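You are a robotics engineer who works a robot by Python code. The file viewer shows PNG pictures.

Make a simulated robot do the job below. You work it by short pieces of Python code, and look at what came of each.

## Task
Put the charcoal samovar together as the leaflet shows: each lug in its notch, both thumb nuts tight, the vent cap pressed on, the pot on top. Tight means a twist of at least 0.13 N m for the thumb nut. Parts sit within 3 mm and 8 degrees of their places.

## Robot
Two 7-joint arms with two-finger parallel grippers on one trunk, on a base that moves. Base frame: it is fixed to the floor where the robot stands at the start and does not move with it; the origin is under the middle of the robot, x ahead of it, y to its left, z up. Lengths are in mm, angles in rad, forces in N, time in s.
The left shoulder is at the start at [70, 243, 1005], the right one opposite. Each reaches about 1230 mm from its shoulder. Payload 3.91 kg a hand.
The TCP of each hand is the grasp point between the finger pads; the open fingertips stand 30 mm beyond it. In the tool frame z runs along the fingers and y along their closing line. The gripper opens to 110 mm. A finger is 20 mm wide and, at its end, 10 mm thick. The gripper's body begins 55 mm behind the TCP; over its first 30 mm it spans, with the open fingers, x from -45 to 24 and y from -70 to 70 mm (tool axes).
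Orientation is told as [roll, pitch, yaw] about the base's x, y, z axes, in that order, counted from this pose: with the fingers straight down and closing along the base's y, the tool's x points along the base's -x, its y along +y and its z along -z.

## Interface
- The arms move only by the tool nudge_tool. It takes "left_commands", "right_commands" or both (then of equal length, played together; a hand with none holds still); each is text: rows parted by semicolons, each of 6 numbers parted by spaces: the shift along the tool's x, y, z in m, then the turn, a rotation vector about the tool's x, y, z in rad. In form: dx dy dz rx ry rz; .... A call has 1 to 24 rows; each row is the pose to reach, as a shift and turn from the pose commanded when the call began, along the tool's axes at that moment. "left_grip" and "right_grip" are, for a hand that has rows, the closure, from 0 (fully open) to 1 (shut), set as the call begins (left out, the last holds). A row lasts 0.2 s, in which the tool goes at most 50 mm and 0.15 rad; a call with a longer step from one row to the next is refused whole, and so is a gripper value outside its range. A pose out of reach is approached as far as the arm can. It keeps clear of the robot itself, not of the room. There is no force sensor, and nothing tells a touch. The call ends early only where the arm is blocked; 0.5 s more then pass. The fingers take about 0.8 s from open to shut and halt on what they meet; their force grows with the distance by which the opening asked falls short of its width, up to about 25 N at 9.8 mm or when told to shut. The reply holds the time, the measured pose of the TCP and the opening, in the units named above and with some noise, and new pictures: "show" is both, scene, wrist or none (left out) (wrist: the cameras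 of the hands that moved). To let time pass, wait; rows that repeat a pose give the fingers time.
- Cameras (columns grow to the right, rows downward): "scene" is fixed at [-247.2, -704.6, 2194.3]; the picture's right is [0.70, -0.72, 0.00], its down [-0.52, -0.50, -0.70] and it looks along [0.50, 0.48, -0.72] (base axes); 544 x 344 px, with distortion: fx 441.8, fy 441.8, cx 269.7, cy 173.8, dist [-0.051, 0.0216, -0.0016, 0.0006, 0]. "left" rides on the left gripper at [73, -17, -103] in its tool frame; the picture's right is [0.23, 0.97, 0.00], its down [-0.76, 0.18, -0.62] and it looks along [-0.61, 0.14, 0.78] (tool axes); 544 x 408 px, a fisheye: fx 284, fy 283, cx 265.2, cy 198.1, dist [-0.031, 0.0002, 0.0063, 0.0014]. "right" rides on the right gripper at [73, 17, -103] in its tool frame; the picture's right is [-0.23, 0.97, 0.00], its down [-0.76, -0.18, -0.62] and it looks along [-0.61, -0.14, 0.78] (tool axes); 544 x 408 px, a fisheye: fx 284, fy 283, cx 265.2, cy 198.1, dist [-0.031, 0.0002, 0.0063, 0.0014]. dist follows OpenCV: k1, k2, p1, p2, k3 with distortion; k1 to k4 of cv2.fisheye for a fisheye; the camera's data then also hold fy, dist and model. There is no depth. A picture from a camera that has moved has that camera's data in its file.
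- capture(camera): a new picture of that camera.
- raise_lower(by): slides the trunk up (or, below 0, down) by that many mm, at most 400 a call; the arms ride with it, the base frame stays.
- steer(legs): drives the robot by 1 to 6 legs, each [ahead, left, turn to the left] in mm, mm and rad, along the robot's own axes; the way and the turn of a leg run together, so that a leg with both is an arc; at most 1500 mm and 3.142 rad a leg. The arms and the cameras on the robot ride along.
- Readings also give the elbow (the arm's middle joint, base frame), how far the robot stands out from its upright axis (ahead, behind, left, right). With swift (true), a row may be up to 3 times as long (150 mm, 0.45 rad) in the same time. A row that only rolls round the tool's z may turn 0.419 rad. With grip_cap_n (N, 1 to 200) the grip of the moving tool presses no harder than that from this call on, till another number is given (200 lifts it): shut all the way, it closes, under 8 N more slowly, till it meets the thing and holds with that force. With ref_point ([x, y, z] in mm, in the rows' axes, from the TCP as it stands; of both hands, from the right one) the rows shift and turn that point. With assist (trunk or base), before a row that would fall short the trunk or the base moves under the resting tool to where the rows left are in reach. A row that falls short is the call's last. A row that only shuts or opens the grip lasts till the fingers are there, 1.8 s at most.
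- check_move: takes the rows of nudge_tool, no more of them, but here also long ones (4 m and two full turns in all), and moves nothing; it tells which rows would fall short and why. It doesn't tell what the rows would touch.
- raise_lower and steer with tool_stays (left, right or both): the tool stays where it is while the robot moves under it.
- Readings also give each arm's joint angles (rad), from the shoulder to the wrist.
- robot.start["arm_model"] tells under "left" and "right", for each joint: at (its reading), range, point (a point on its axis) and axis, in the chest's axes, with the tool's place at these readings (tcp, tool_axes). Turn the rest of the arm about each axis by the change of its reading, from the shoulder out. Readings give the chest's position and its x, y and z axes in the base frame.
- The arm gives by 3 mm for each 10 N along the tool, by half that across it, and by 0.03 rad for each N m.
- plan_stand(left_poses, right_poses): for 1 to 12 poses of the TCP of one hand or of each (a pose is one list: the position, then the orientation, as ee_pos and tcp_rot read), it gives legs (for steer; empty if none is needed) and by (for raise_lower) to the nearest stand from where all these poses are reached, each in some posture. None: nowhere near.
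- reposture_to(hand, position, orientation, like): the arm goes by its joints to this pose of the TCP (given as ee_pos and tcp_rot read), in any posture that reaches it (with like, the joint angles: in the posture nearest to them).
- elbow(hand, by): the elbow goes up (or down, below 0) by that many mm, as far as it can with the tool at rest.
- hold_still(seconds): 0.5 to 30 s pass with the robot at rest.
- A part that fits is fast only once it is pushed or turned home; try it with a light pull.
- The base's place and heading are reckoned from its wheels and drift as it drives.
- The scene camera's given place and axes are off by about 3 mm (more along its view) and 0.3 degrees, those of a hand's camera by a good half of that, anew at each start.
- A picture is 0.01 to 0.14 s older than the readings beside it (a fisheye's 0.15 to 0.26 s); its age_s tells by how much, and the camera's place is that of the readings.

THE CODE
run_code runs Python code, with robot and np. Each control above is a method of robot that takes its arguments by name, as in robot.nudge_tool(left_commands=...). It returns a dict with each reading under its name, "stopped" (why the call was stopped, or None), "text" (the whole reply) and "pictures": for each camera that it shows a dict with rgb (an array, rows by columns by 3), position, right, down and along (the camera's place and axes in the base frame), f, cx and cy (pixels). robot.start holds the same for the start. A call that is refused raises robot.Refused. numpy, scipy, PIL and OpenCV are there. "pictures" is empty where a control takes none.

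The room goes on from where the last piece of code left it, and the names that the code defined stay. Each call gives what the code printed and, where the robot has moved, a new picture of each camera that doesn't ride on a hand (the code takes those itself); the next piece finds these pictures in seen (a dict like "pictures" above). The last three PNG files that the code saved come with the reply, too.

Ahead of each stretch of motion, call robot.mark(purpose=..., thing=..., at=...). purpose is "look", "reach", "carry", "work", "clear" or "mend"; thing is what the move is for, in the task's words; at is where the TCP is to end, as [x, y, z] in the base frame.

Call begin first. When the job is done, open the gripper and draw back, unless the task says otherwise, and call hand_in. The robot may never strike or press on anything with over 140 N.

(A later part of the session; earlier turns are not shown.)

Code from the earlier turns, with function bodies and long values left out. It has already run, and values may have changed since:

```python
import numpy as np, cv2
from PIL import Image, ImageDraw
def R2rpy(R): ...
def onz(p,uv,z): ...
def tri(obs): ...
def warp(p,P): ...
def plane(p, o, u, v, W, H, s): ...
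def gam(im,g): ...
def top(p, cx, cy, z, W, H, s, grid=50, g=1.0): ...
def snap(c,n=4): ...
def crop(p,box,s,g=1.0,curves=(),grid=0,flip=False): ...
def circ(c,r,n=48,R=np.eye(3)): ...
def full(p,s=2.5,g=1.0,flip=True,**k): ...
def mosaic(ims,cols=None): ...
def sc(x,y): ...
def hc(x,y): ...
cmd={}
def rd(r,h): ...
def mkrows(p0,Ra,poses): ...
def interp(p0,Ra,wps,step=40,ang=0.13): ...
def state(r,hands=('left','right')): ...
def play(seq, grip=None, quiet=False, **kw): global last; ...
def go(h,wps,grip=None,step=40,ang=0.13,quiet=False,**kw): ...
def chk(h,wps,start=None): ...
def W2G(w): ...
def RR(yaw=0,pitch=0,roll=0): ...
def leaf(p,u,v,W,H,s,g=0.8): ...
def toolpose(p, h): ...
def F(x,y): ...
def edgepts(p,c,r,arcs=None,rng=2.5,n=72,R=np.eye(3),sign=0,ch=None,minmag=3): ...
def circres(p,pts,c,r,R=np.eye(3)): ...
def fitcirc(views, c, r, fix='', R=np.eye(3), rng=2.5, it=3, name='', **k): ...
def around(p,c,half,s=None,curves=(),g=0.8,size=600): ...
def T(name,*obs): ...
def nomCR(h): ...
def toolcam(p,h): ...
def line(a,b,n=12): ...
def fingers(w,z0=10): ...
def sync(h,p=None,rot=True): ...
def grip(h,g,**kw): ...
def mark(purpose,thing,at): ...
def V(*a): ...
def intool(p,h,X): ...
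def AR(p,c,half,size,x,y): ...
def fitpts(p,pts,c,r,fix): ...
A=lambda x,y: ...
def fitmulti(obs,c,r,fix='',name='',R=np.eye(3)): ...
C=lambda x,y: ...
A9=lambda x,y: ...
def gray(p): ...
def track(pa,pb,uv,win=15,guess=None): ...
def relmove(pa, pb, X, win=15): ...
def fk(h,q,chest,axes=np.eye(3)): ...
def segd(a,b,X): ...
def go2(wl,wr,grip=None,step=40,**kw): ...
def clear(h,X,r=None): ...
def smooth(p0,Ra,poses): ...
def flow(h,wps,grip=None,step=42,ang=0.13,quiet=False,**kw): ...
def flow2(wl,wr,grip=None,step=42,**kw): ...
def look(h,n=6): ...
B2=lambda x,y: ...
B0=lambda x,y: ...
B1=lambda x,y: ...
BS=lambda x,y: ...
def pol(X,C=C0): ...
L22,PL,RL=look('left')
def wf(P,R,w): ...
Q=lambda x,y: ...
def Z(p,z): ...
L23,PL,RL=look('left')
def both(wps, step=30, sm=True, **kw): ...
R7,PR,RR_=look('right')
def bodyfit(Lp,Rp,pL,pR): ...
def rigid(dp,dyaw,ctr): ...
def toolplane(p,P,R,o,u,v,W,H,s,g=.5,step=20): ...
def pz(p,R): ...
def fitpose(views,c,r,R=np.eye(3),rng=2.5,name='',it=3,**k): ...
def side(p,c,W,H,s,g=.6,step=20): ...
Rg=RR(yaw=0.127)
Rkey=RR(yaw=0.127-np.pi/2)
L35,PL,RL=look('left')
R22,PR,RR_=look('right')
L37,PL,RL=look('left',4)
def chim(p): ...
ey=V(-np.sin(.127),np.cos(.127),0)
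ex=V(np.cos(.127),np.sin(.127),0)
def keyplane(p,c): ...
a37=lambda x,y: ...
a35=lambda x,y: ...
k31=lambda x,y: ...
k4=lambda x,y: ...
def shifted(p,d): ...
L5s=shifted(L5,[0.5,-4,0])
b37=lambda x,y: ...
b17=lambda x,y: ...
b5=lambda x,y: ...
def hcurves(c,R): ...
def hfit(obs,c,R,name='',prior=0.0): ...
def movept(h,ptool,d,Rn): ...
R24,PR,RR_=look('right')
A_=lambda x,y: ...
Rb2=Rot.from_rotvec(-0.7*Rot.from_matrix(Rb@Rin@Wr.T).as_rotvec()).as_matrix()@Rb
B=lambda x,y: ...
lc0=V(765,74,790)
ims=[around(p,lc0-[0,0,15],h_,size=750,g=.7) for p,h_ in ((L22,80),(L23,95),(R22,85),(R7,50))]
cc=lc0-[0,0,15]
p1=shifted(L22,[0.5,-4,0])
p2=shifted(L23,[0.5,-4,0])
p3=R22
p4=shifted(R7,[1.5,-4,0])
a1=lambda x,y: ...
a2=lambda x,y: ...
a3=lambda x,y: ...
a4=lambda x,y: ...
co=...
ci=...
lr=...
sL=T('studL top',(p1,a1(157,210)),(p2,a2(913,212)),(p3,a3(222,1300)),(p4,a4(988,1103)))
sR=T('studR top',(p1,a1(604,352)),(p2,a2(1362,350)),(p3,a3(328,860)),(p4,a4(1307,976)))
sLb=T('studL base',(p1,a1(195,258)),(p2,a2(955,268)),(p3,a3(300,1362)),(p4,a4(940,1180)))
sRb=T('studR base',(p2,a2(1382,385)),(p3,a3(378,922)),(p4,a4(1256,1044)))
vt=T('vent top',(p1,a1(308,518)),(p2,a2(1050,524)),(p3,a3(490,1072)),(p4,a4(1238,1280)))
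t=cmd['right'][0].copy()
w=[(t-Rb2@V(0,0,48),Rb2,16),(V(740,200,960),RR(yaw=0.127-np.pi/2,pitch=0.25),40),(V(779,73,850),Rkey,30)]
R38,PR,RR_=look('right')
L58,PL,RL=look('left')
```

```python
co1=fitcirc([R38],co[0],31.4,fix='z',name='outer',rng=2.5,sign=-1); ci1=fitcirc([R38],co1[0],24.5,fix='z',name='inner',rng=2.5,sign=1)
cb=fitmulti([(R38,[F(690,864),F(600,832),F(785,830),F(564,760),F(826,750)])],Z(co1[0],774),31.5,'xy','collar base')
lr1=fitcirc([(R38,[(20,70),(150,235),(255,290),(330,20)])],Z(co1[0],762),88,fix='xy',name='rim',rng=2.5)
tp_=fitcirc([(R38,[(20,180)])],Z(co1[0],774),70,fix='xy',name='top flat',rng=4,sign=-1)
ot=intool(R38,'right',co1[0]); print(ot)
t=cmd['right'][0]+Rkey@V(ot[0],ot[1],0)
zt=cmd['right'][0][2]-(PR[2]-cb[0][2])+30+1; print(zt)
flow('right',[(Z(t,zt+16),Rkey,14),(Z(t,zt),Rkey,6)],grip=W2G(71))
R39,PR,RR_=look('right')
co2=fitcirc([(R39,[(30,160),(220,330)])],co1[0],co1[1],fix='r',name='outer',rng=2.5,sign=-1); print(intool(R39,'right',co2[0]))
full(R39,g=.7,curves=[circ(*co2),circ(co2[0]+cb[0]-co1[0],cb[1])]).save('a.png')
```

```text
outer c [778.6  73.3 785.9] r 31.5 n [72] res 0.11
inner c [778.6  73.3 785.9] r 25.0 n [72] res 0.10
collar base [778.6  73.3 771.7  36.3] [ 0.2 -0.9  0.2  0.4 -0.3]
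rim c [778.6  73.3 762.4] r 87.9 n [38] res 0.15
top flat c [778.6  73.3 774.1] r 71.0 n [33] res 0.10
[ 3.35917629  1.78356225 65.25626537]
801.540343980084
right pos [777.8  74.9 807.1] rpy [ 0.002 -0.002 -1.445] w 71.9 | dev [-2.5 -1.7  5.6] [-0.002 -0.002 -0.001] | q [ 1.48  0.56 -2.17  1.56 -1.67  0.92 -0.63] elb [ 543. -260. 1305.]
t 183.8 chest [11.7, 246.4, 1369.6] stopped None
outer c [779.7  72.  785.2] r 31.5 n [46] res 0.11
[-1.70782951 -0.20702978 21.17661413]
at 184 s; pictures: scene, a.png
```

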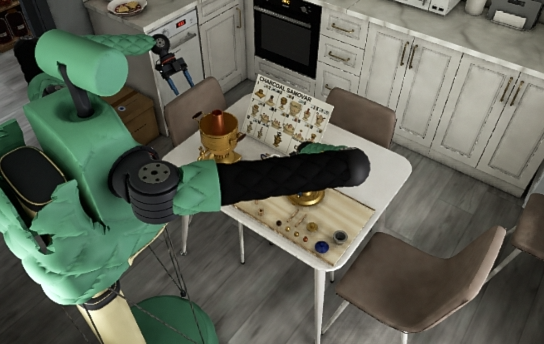

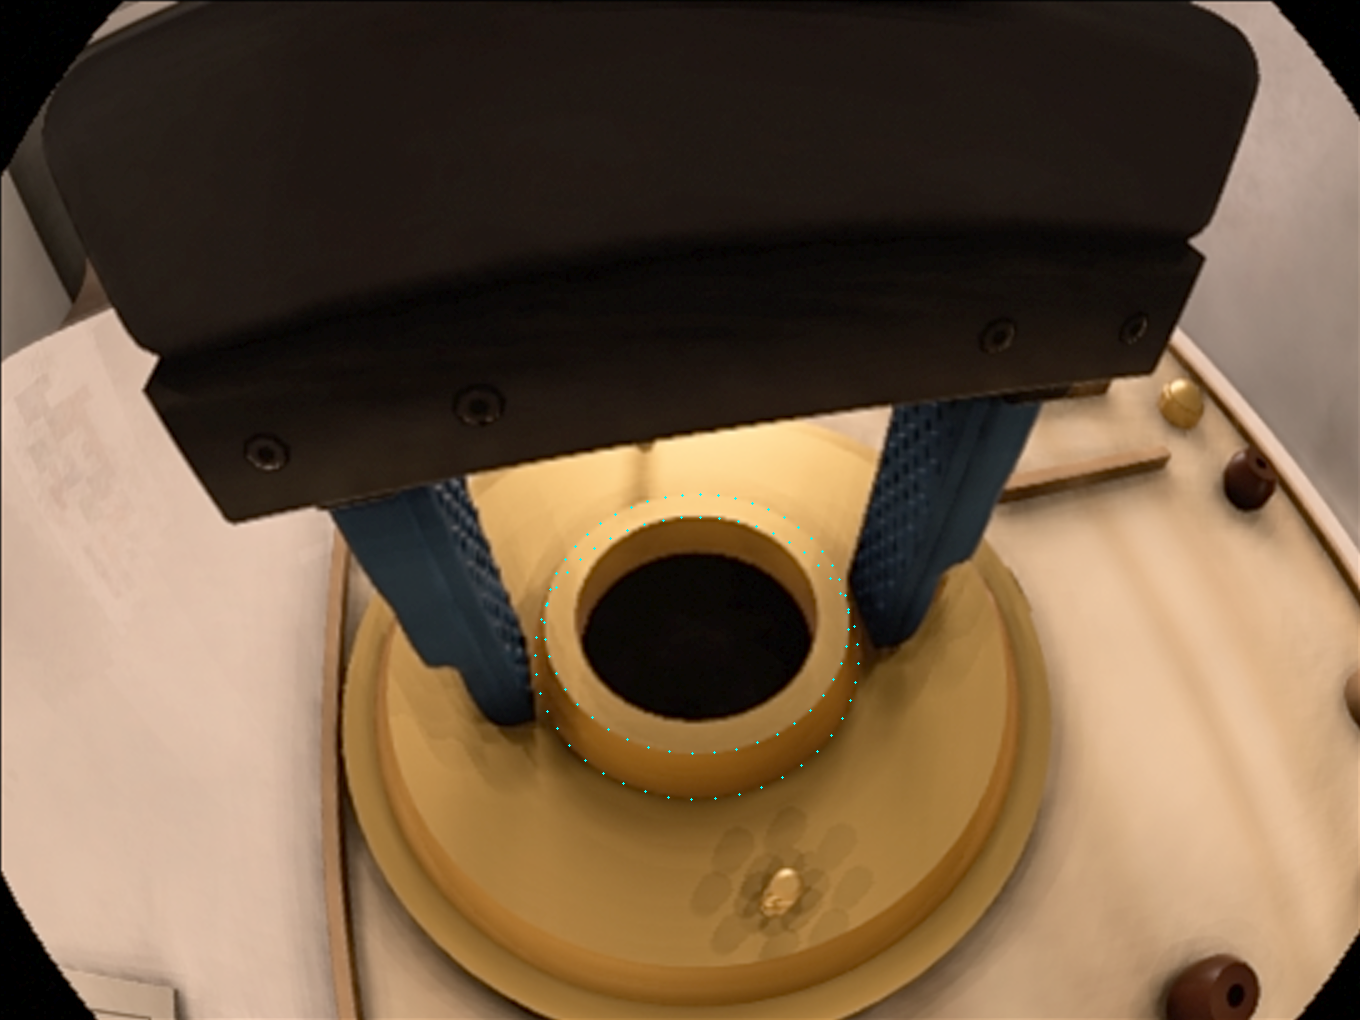

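```python
ims=[]
for p,c in ((R22,V(777,74,780)),(L37,V(779,72,780)),(L35,V(779,72,780)),(R24,V(777,74,780))):
    ims.append(side(p,c,130,70,5.5,step=10))
mosaic(ims,2).save('a.png')
around(R39,co2[0]-[0,0,5],85,size=1000,g=.55).save('b.png')
```

```text
at 184 s; pictures: a.png, b.png
```

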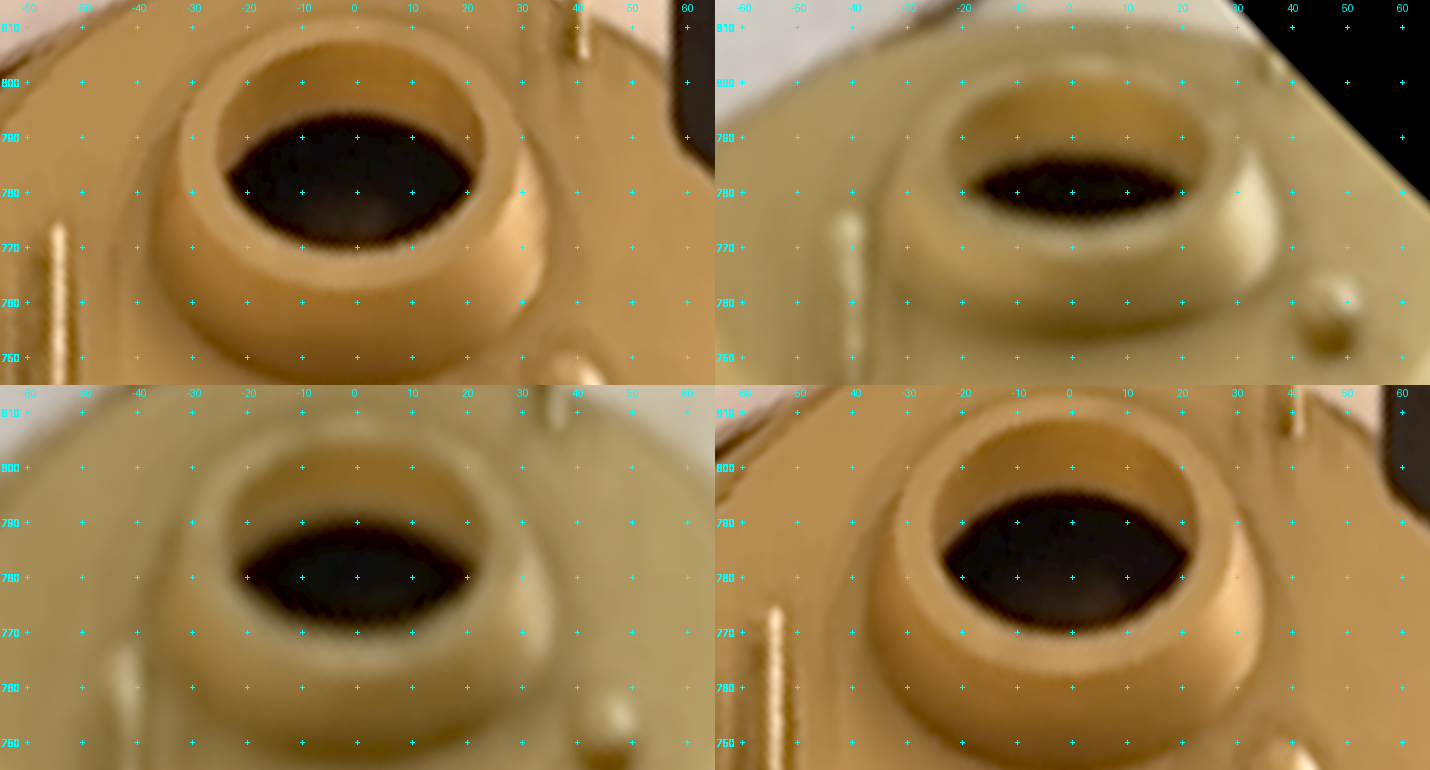

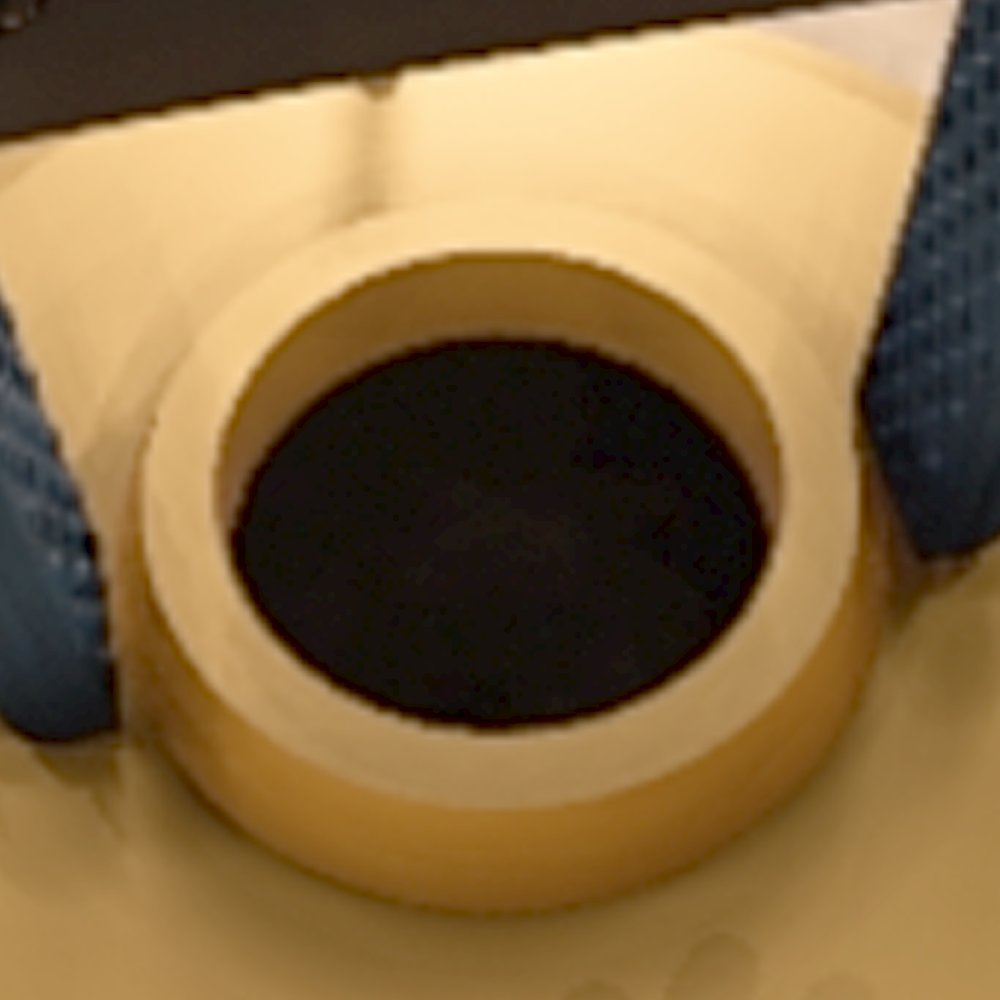

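```python
t=cmd['right'][0]+Rkey@V(-1.2,0,0)+[0,0,1]
play({'right':[(t,Rkey)]*4},{'right':W2G(77.5)})
R40,PR,RR_=look('right',4)
co2=fitcirc([(R40,[(30,160),(220,330)])],co1[0],co1[1],fix='r',name='outer',rng=3.5,sign=-1); print(intool(R40,'right',co2[0]))
grip('right',1)
R41,PR,RR_=look('right',4)
co2=fitcirc([(R41,[(30,160),(220,330)])],co2[0],co1[1],fix='r',name='outer',rng=3.5,sign=-1); print(intool(R41,'right',co2[0]))
```

```text
right pos [778.9  73.  806.4] rpy [ 0.    -0.002 -1.445] w 77.7 | dev [-1.6 -2.4  3.9] [-0.002 -0.    -0.001] | q [ 1.48  0.56 -2.17  1.56 -1.67  0.92 -0.63] elb [ 543. -261. 1307.]
t 184.6 chest [12.0, 246.5, 1369.5] stopped None
outer c [779.   73.5 784.8] r 31.5 n [46] res 0.11
[-0.69637693 -0.67851634 20.62200237]
right pos [778.7  72.9 806.5] rpy [ 0.002 -0.002 -1.445] w 71.2 | dev [-1.8 -2.5  4. ] [-0.002 -0.002 -0.001] | q [ 1.48  0.56 -2.17  1.56 -1.67  0.92 -0.63] elb [ 543. -261. 1307.]
t 185.6 chest [11.7, 246.3, 1369.5] stopped None
outer c [779.2  73.5 784.8] r 31.5 n [45] res 0.09
[-0.58985721 -0.25211836 20.69325438]
at 186 s; pictures: scene
```

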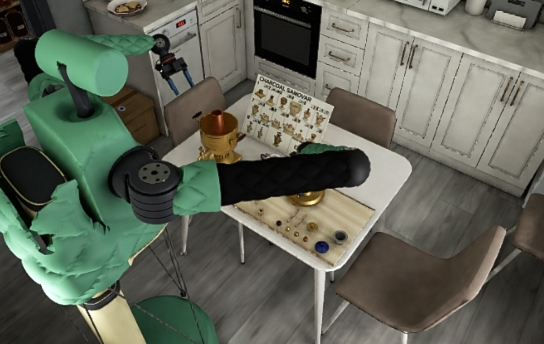

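```python
print(cmd)
R42,P,R=look('right'); L59,PL,RL=look('left')
print(P,R2rpy(R))
full(R42,g=0.8).save('a.png'); full(L59,g=0.8).save('b.png')
S=snap('scene'); Image.fromarray(S['rgb']).resize((1360,860),Image.LANCZOS).save('c.png')
```

```text
{'left': (array([ 637.        ,  677.81209854, 1098.24914588]), array([[-1.20332199e-16,  1.00000000e+00,  5.94050457e-17],
       [ 7.64842187e-01,  1.45891657e-16, -6.44217687e-01],
       [-6.44217687e-01, -3.45737201e-17, -7.64842187e-01]])), 'right': (array([780.49571919,  75.367691  , 802.54034398]), array([[-0.12665888,  0.99194633,  0.        ],
       [ 0.99194633,  0.12665888,  0.        ],
       [ 0.        ,  0.        , -1.        ]]))}
[779.33375531  74.05658921 805.52872269] [ 0.00315629  0.00162012 -1.44582265]
at 186 s; pictures: a.png, b.png, c.png
```

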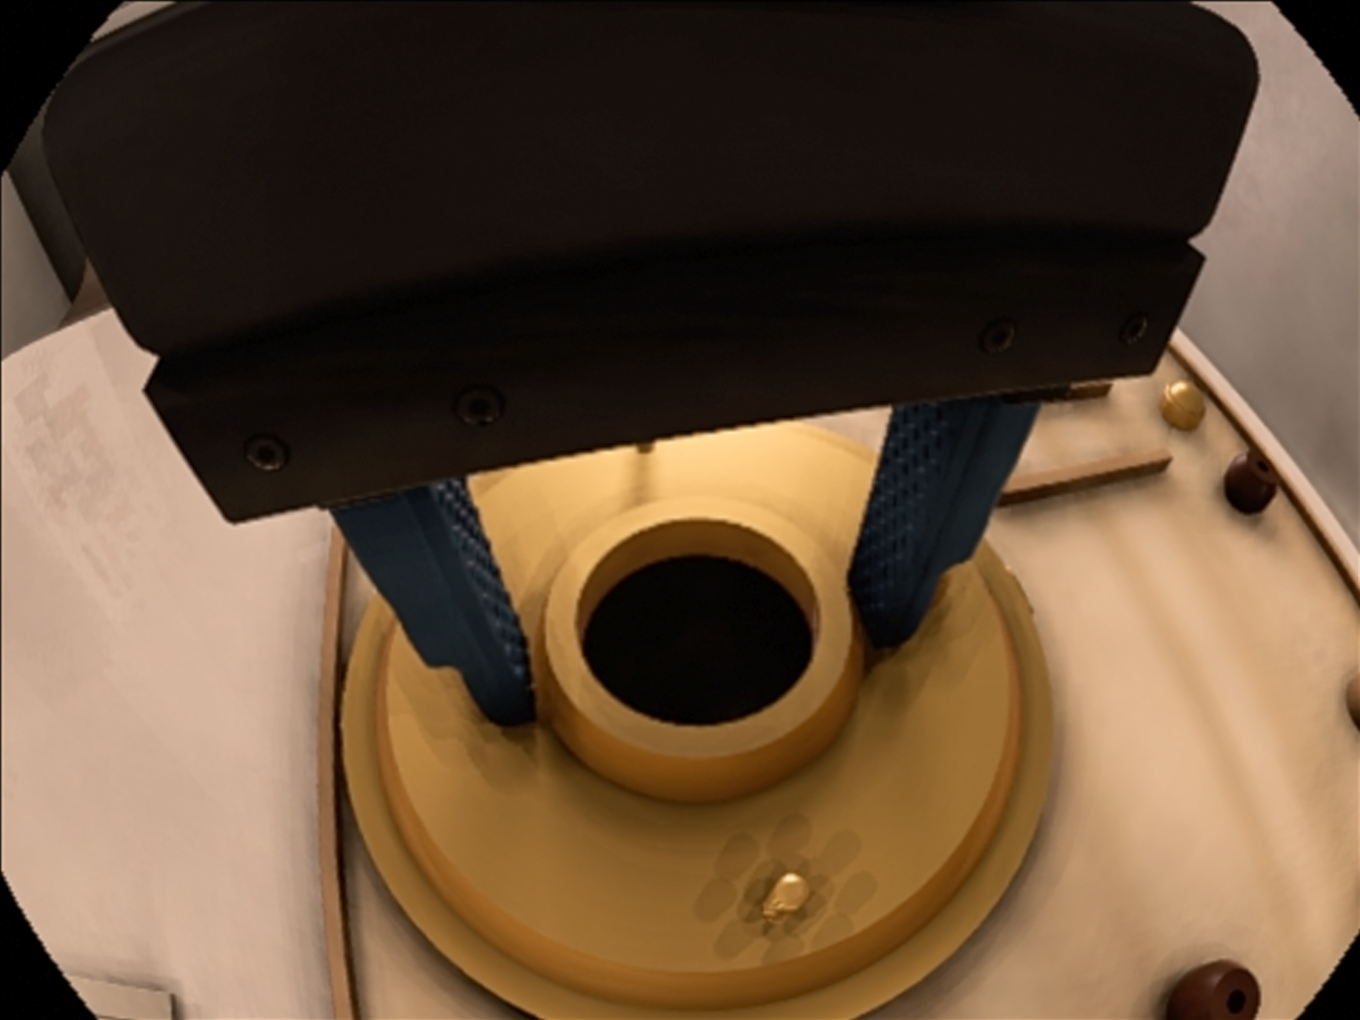

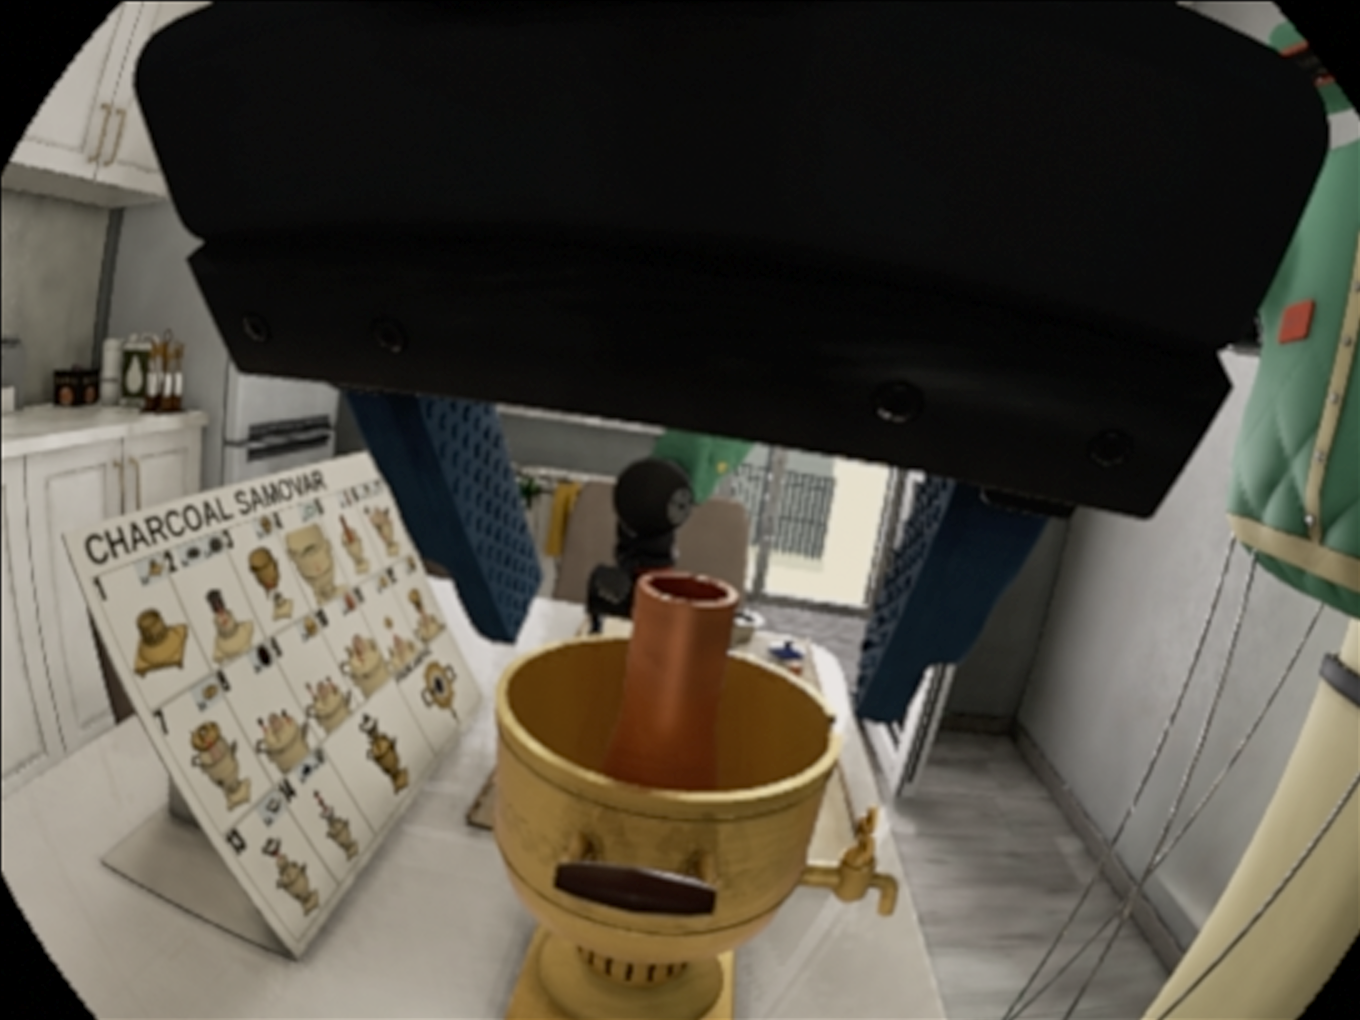

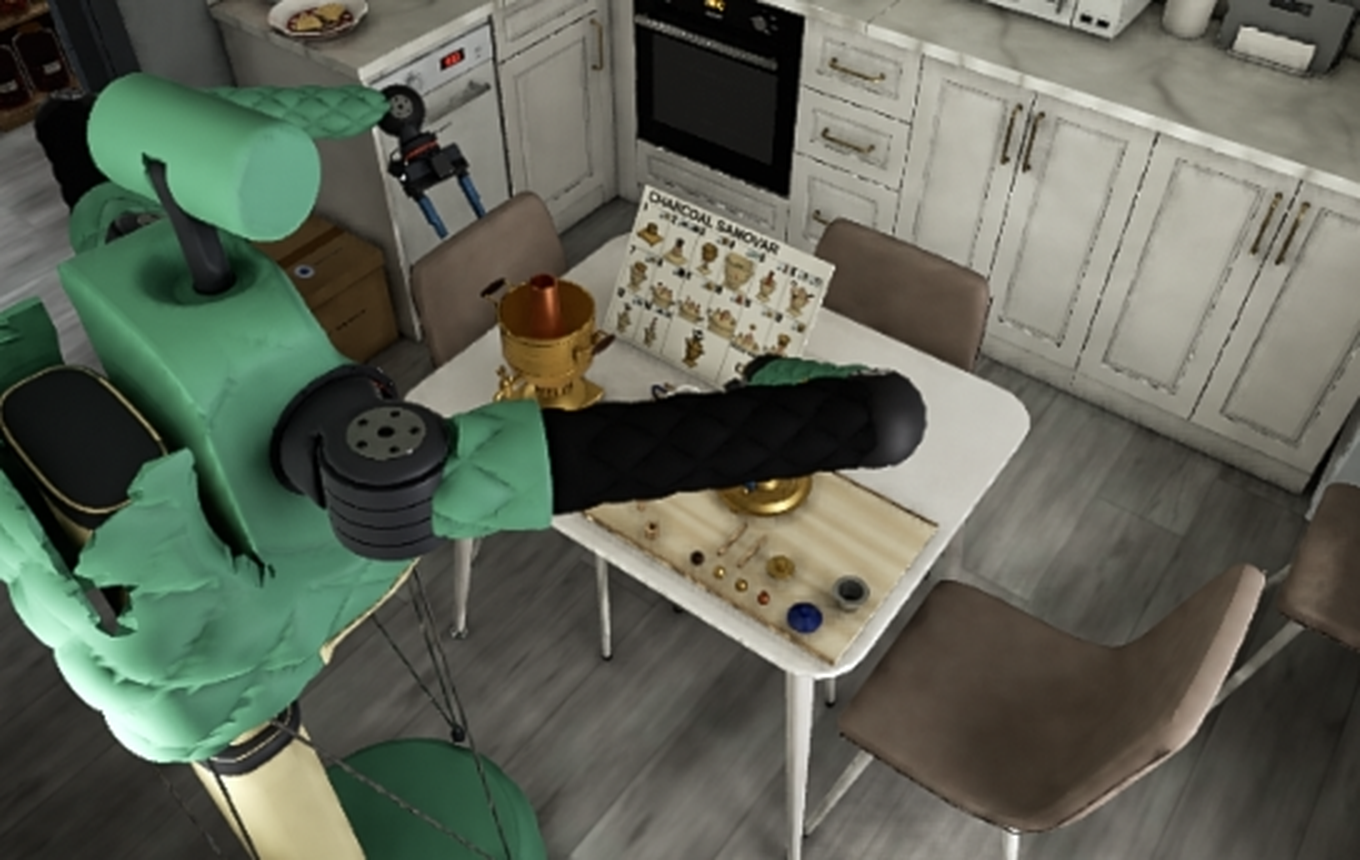

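```python
mark('carry','lid',[663.5,485,1020])
p0=cmd['right'][0].copy()
go('right',[(Z(p0,809),Rkey,3.3),(Z(p0,830),Rkey,7)])
R43,P,R=look('right')
print(P,R2rpy(R))
mosaic([full(R42,s=1.6,g=0.8),full(R43,s=1.6,g=0.8)]).save('a.png')
for p in (R42,R43):
    q=toolcam(p,'right')
    fitpose([q],V(-0.6,-0.25,20.7),25.0,name='hole')
```

```text
right pos [779.1  73.9 832.2] rpy [ 0.002 -0.004 -1.446] w 0.2 | dev [-1.4 -1.5  2.2] [-0.004 -0.002 -0.002] | q [ 1.51  0.57 -2.17  1.59 -1.66  0.94 -0.62] elb [ 540. -265. 1327.]
t 187.1 chest [11.8, 246.3, 1373.0] stopped None
[779.4681987   73.26797446 831.46759441] [ 0.00162757 -0.00403137 -1.44691407]
hole c [-0.3 -0.2 20.2] tilt [0.002 0.006] n [71] res 0.10
hole c [ 1.9  0.5 19.9] tilt [-0.071 -0.024] n [14] res 0.52
at 187 s; pictures: scene, a.png
```

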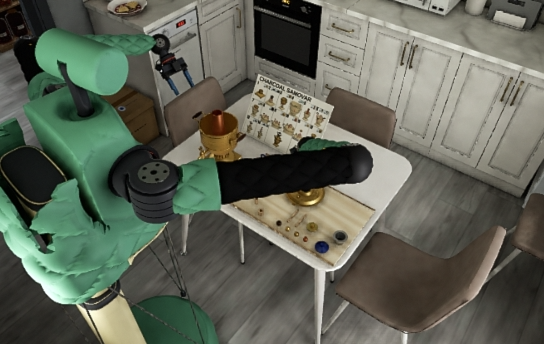

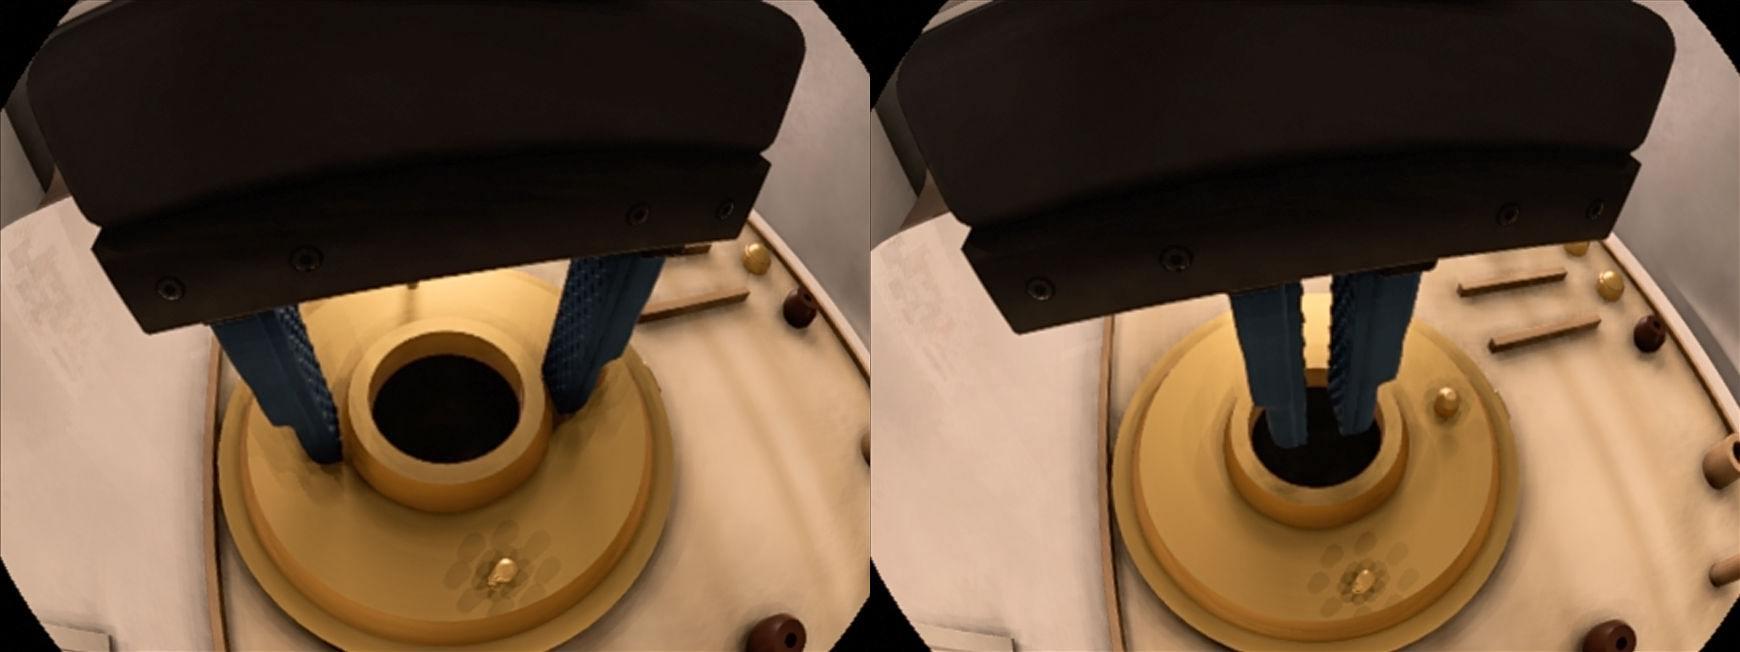

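```python
R44,P,R=look('right')
print(P,R2rpy(R))
c1,r1=fitcirc([(R44,[(20,160)])],V(779,73,785.5),31.5,fix='zr',name='collar top')
c2,r2=fitcirc([(R44,[(0,200)])],V(779,73,762),88,fix='z',name='rim')
LC=V(779,73,0)
cur=[circ(Z(c2,762),r2),circ(Z(c1,785.5),31.5)]+[line(Z(c1,775)+s*59.5*ey,Z(c1,801)+s*59.5*ey,4) for s in(1,-1)]+[line(Z(c1,762)-ex*90-ey*7.7,Z(c1,762)-ex*90+ey*7.7,3)]
full(R44,g=0.8,curves=cur).save('a.png')
top(R44,779,73,762,220,220,5,grid=20).save('b.png')
```

```text
[779.4681987   73.26797446 831.46759441] [ 0.00162757 -0.00403137 -1.44691407]
collar top c [779.2  71.4 785.5] r 31.5 n [28] res 0.11
rim c [779.6  70.9 762. ] r 88.4 n [32] res 0.10
at 187 s; pictures: a.png, b.png
```

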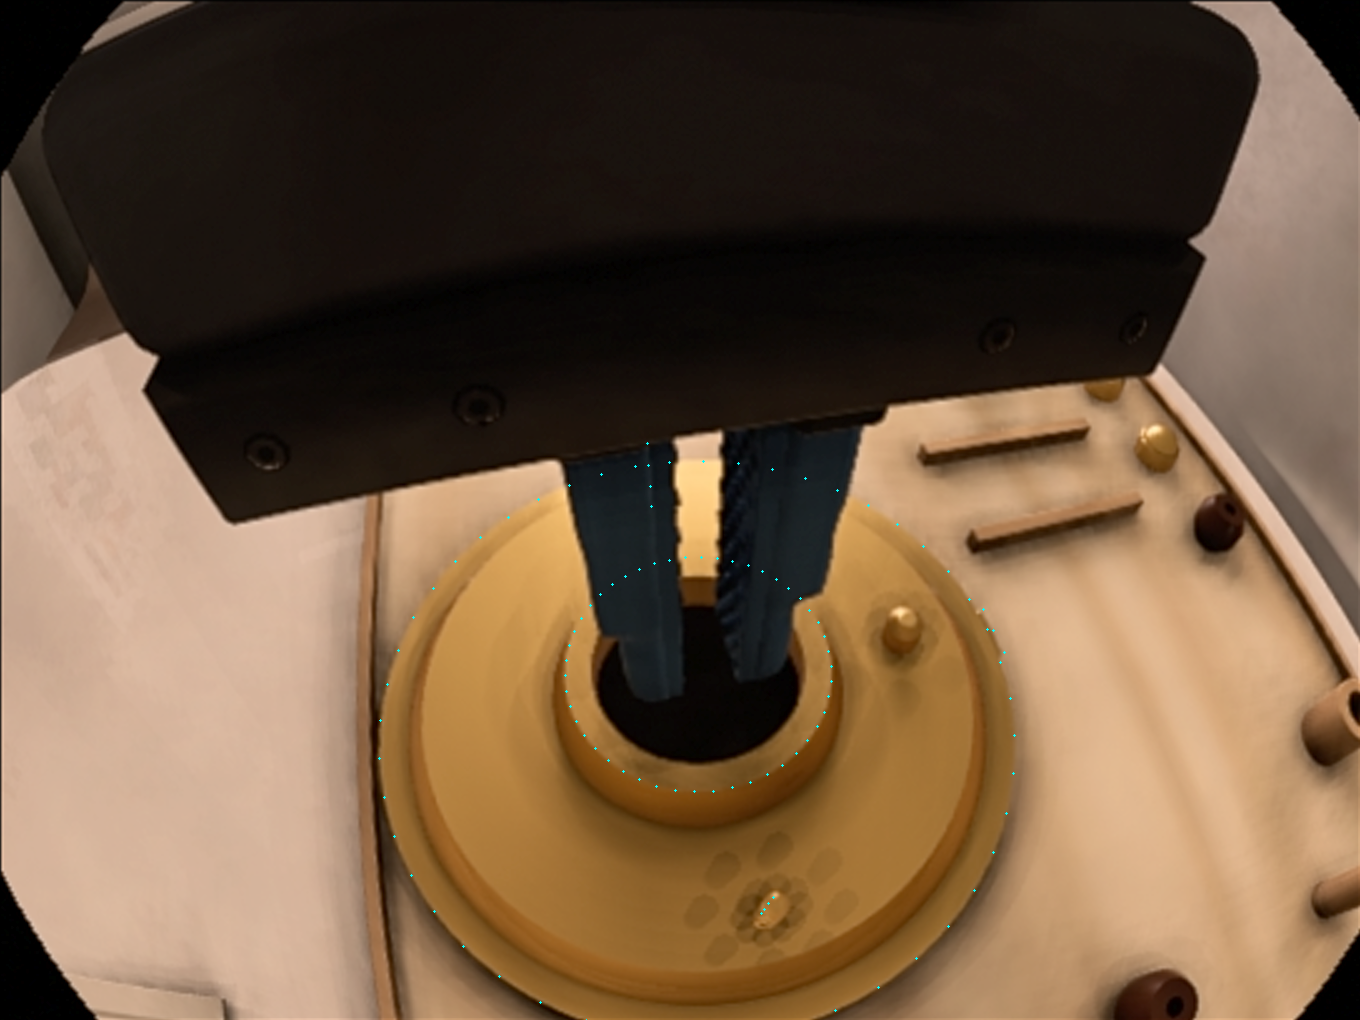

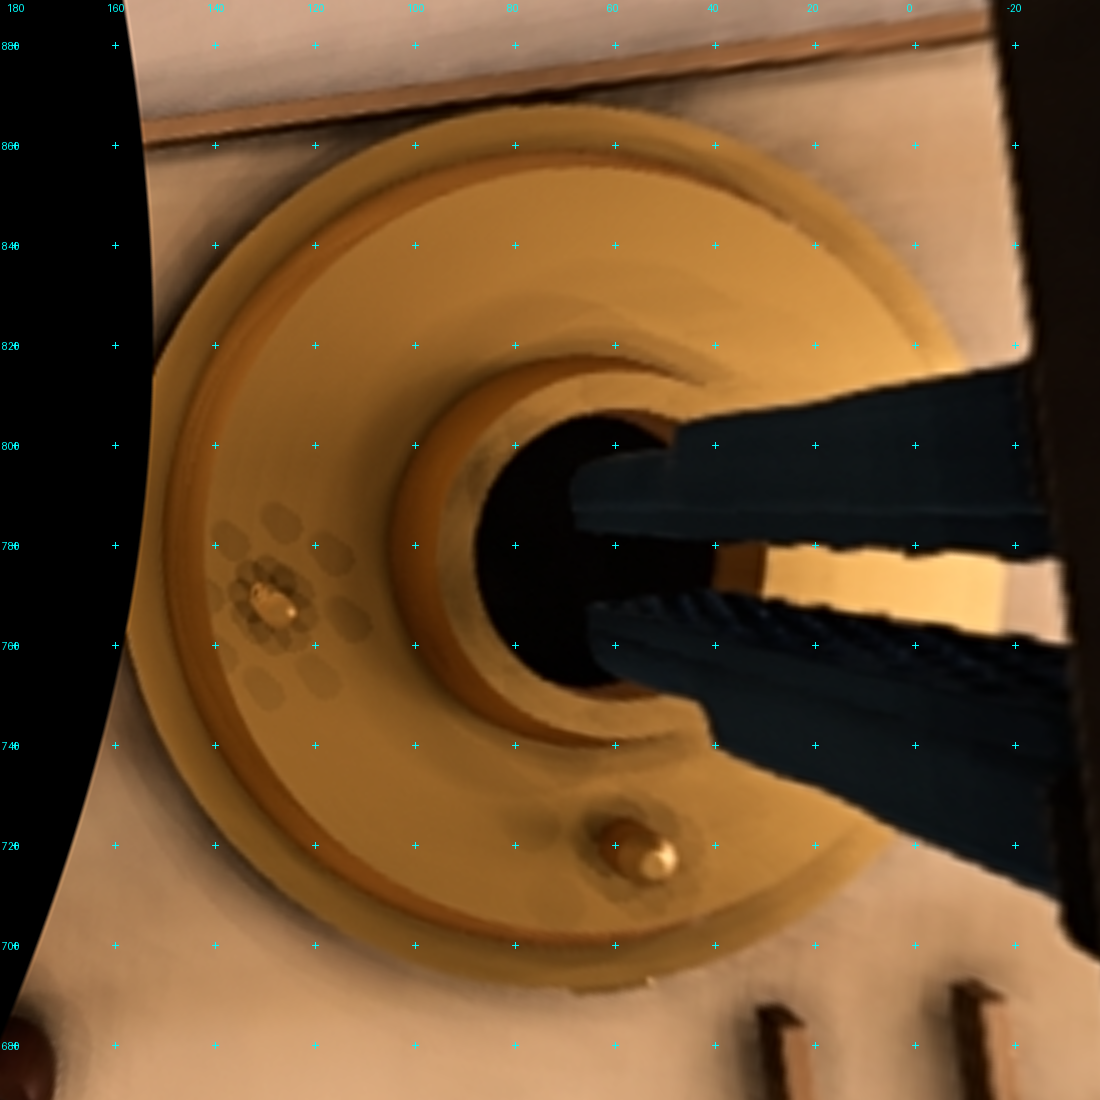

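```python
mark('mend','lid',[779.3,72,808])
cmd['right']=(V(779.3,73.5,831.5),Rkey)
go('right',[(V(779.3,72,832),Rg,40,0.27)],grip=W2G(84))
robot.hold_still(seconds=0.5)
R45,P,R=look('right')
print(P,R2rpy(R))
c1,r1=fitcirc([R45],V(779,72,785.5),25,fix='z',name='hole')
c2,r2=fitcirc([(R45,[(60,120),(240,300)])],V(779,72,762),88.4,fix='zr',name='rim')
cur=[circ(Z(c2,762),r2),circ(Z(c1,785.5),31.5)]+[line(Z(c1,775)+s*59.5*ey,Z(c1,801)+s*59.5*ey,4) for s in(1,-1)]+[line(Z(c1,762)-ex*90-ey*7.7,Z(c1,762)-ex*90+ey*7.7,3)]
full(R45,g=0.8,curves=cur).save('a.png')
print(intool(R45,'right',c1))
```

```text
right pos [780.   72.1 831.8] rpy [ 0.001 -0.002  0.132] w 83.9 | dev [ 0.7  0.1 -0.2] [ 0.001 -0.002  0.005] | q [ 1.54  0.57 -2.2   1.6  -1.63  0.92 -2.21] elb [ 545. -261. 1328.]
t 188.7 chest [12.2, 245.5, 1366.2] stopped None
[780.53648894  71.18213754 832.29236483] [0.00134001 0.00116462 0.12803994]
hole c [779.1  69.8 785.5] r 25.2 n [72] res 0.11
rim c [779.2  69.8 762. ] r 88.4 n [18] res 0.15
[ 1.54642492 -1.2752279  46.79253076]
at 189 s; pictures: scene, a.png
```

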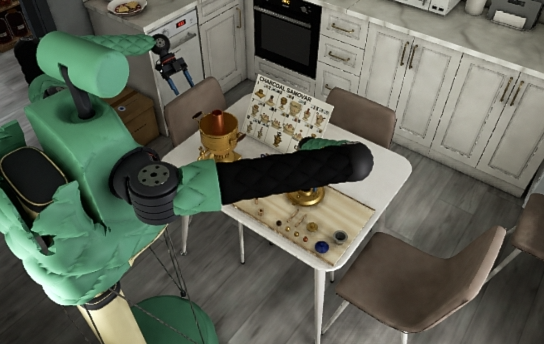

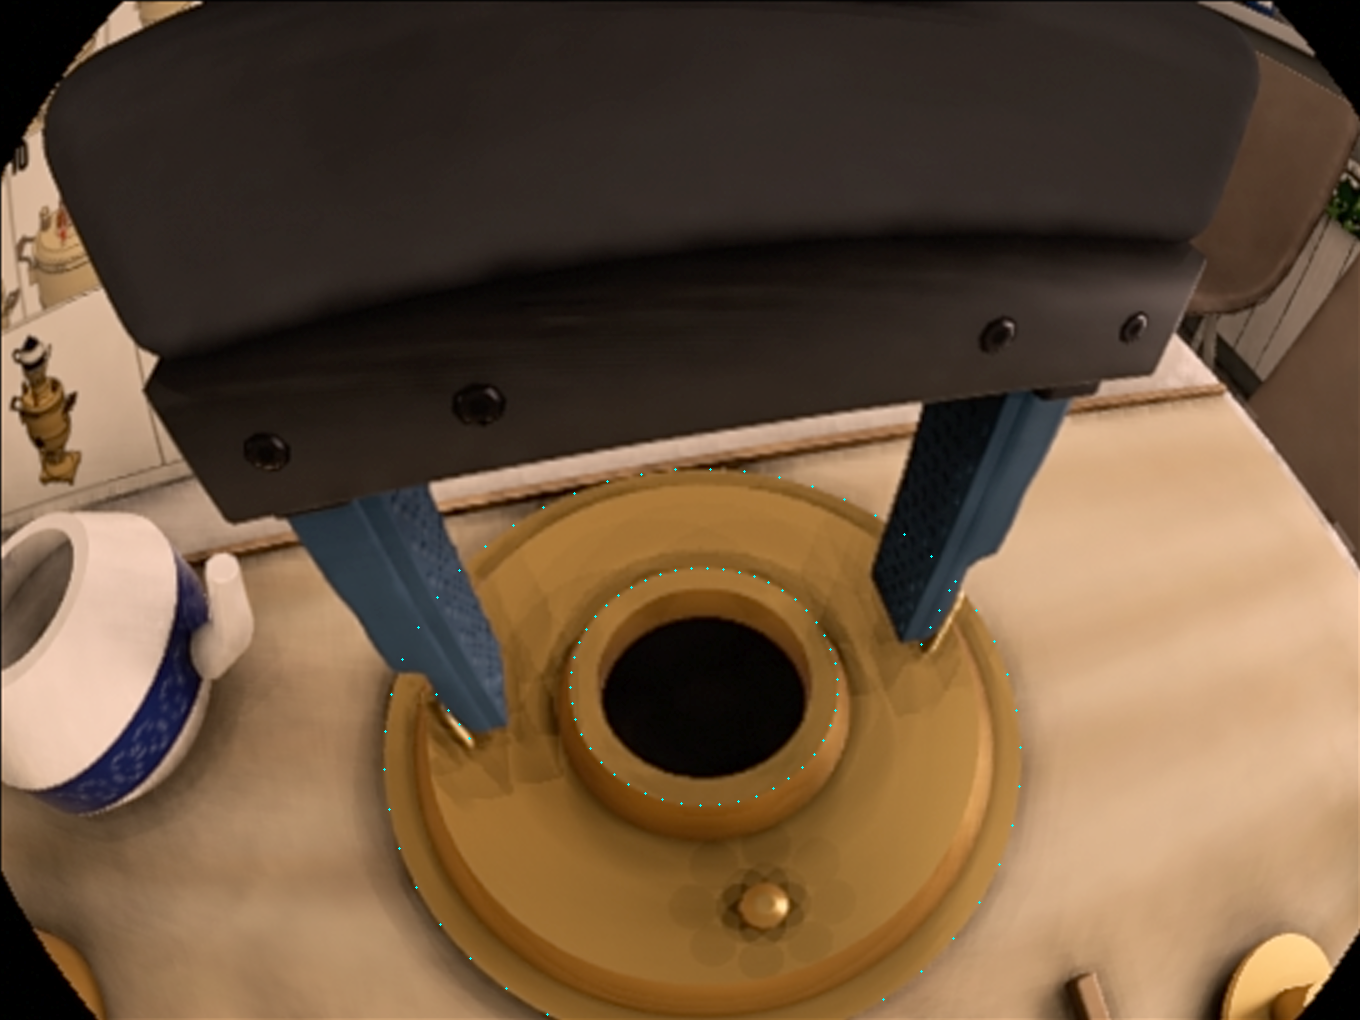

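```python
c=Z(c1,775)
ims=[]
for X in (c+59.5*ey+V(0,0,10),c-59.5*ey+V(0,0,10),c-55*ex+V(0,0,4)):
    ims.append(around(R45,X,22,size=500,curves=[line(X-V(0,0,10),X+V(0,0,16),6)]))
ims.append(top(R45,c[0]-55*ex[0],c[1]-55*ex[1],782,30,30,500/30,grid=5))
mosaic(ims,2).save('a.png')
print(c-55*ex)
```

```text
[724.54645191  62.80887823 775.        ]
at 189 s; pictures: a.png
```

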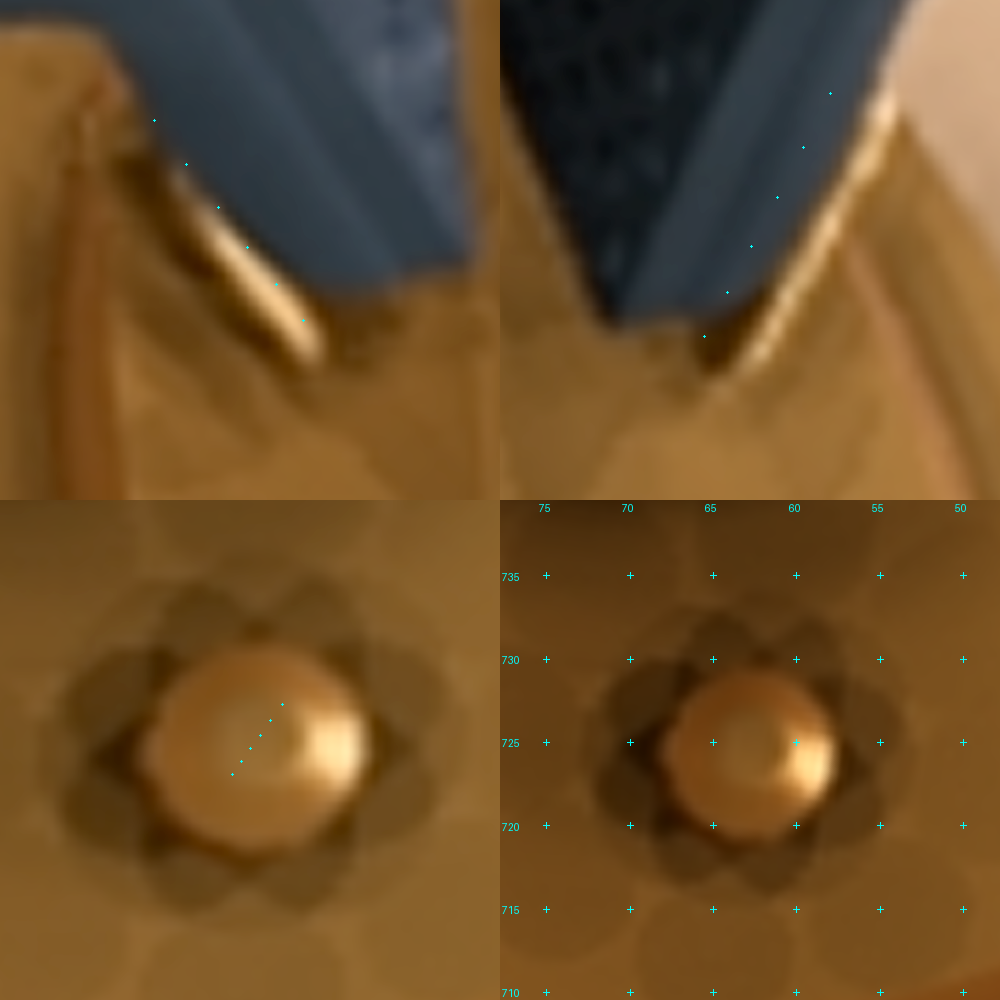

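```python
Pt=intool(R45,'right',c1)
p=cmd['right'][0]+Rg@V(Pt[0],Pt[1],0)
mark('mend','lid',Z(p,808))
go('right',[(Z(p,814),Rg,9),(Z(p,808),Rg,3)])
grip('right',0.0)
robot.hold_still(seconds=0.5)
R46,P,R=look('right')
q=toolcam(R46,'right')
fitpose([q],V(0,0,23),25.2,name='hole')
full(R46,g=0.8).save('a.png')
```

```text
right pos [779.1  69.  808.4] rpy [0.001 0.003 0.129] w 83.9 | dev [ 1.2 -1.5  0.4] [0.001 0.003 0.002] | q [ 1.51  0.56 -2.2   1.57 -1.64  0.9  -2.21] elb [ 547. -256. 1314.]
t 190.5 chest [12.4, 245.7, 1366.2] stopped None
right pos [779.   69.1 808. ] rpy [0.    0.003 0.129] w 101.3 | dev [ 1.1 -1.4  0. ] [-0.     0.003  0.002] | q [ 1.51  0.56 -2.2   1.57 -1.64  0.9  -2.21] elb [ 545. -253. 1315.]
t 195.7 chest [12.5, 245.6, 1366.2] stopped None
hole c [ 0.2 -1.5 21.5] tilt [ 0.001 -0.002] n [71] res 0.10
at 197 s; pictures: scene, a.png
```

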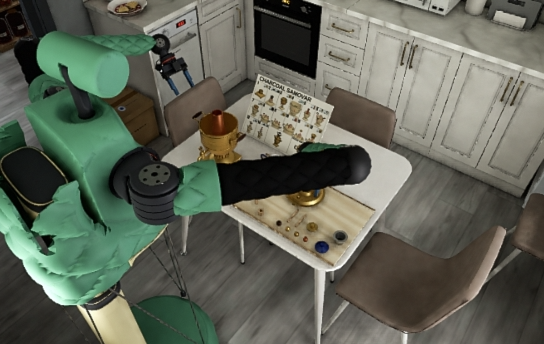

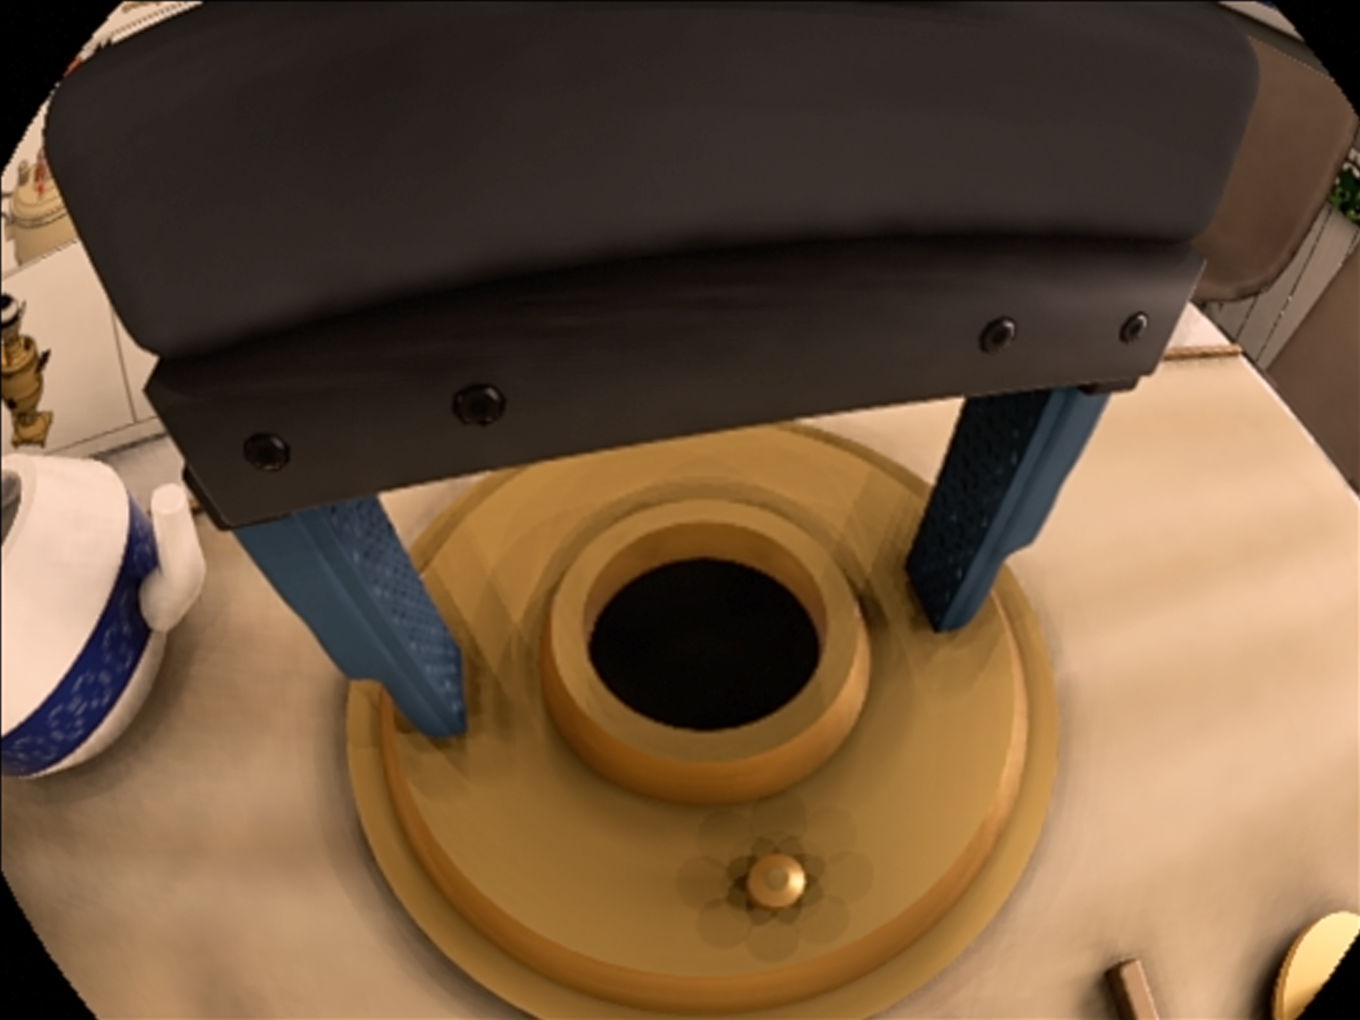

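```python
p=cmd['right'][0].copy()
mark('carry','lid',[663.5,485,1020])
go('right',[(Z(p,813),Rg,5),(Z(p,828),Rg,8)])
R47,P,R=look('right')
fitpose([toolcam(R47,'right')],V(0,-1,22),25.2,name='hole')
r=robot.hold_still(seconds=1.0); state(r,['right'])
R48,P,R=look('right')
fitpose([toolcam(R48,'right')],V(0,-1,22),25.2,name='hole')
full(R48,g=0.8).save('a.png')
```

```text
right pos [778.   70.6 827.5] rpy [0.001 0.003 0.129] w 101.3 | dev [ 0.1  0.1 -0.5] [0.001 0.003 0.002] | q [ 1.53  0.57 -2.19  1.6  -1.64  0.92 -2.2 ] elb [ 544. -261. 1328.]
t 197.9 chest [12.4, 245.6, 1366.1] stopped None
hole c [ 0.4  0.7 21.2] tilt [0.001 0.   ] n [63] res 0.09
right pos [778.4  70.5 827.7] rpy [0.001 0.003 0.129] w 101.3 | dev [ 0.5 -0.  -0.3] [0.001 0.003 0.002] | q [ 1.53  0.57 -2.19  1.6  -1.64  0.92 -2.2 ] elb [ 544. -261. 1328.]
t 201.6 chest [12.6, 245.6, 1366.2] stopped None
hole c [ 0.4 -0.3 21.1] tilt [0.    0.003] n [65] res 0.08
at 202 s; pictures: scene, a.png
```

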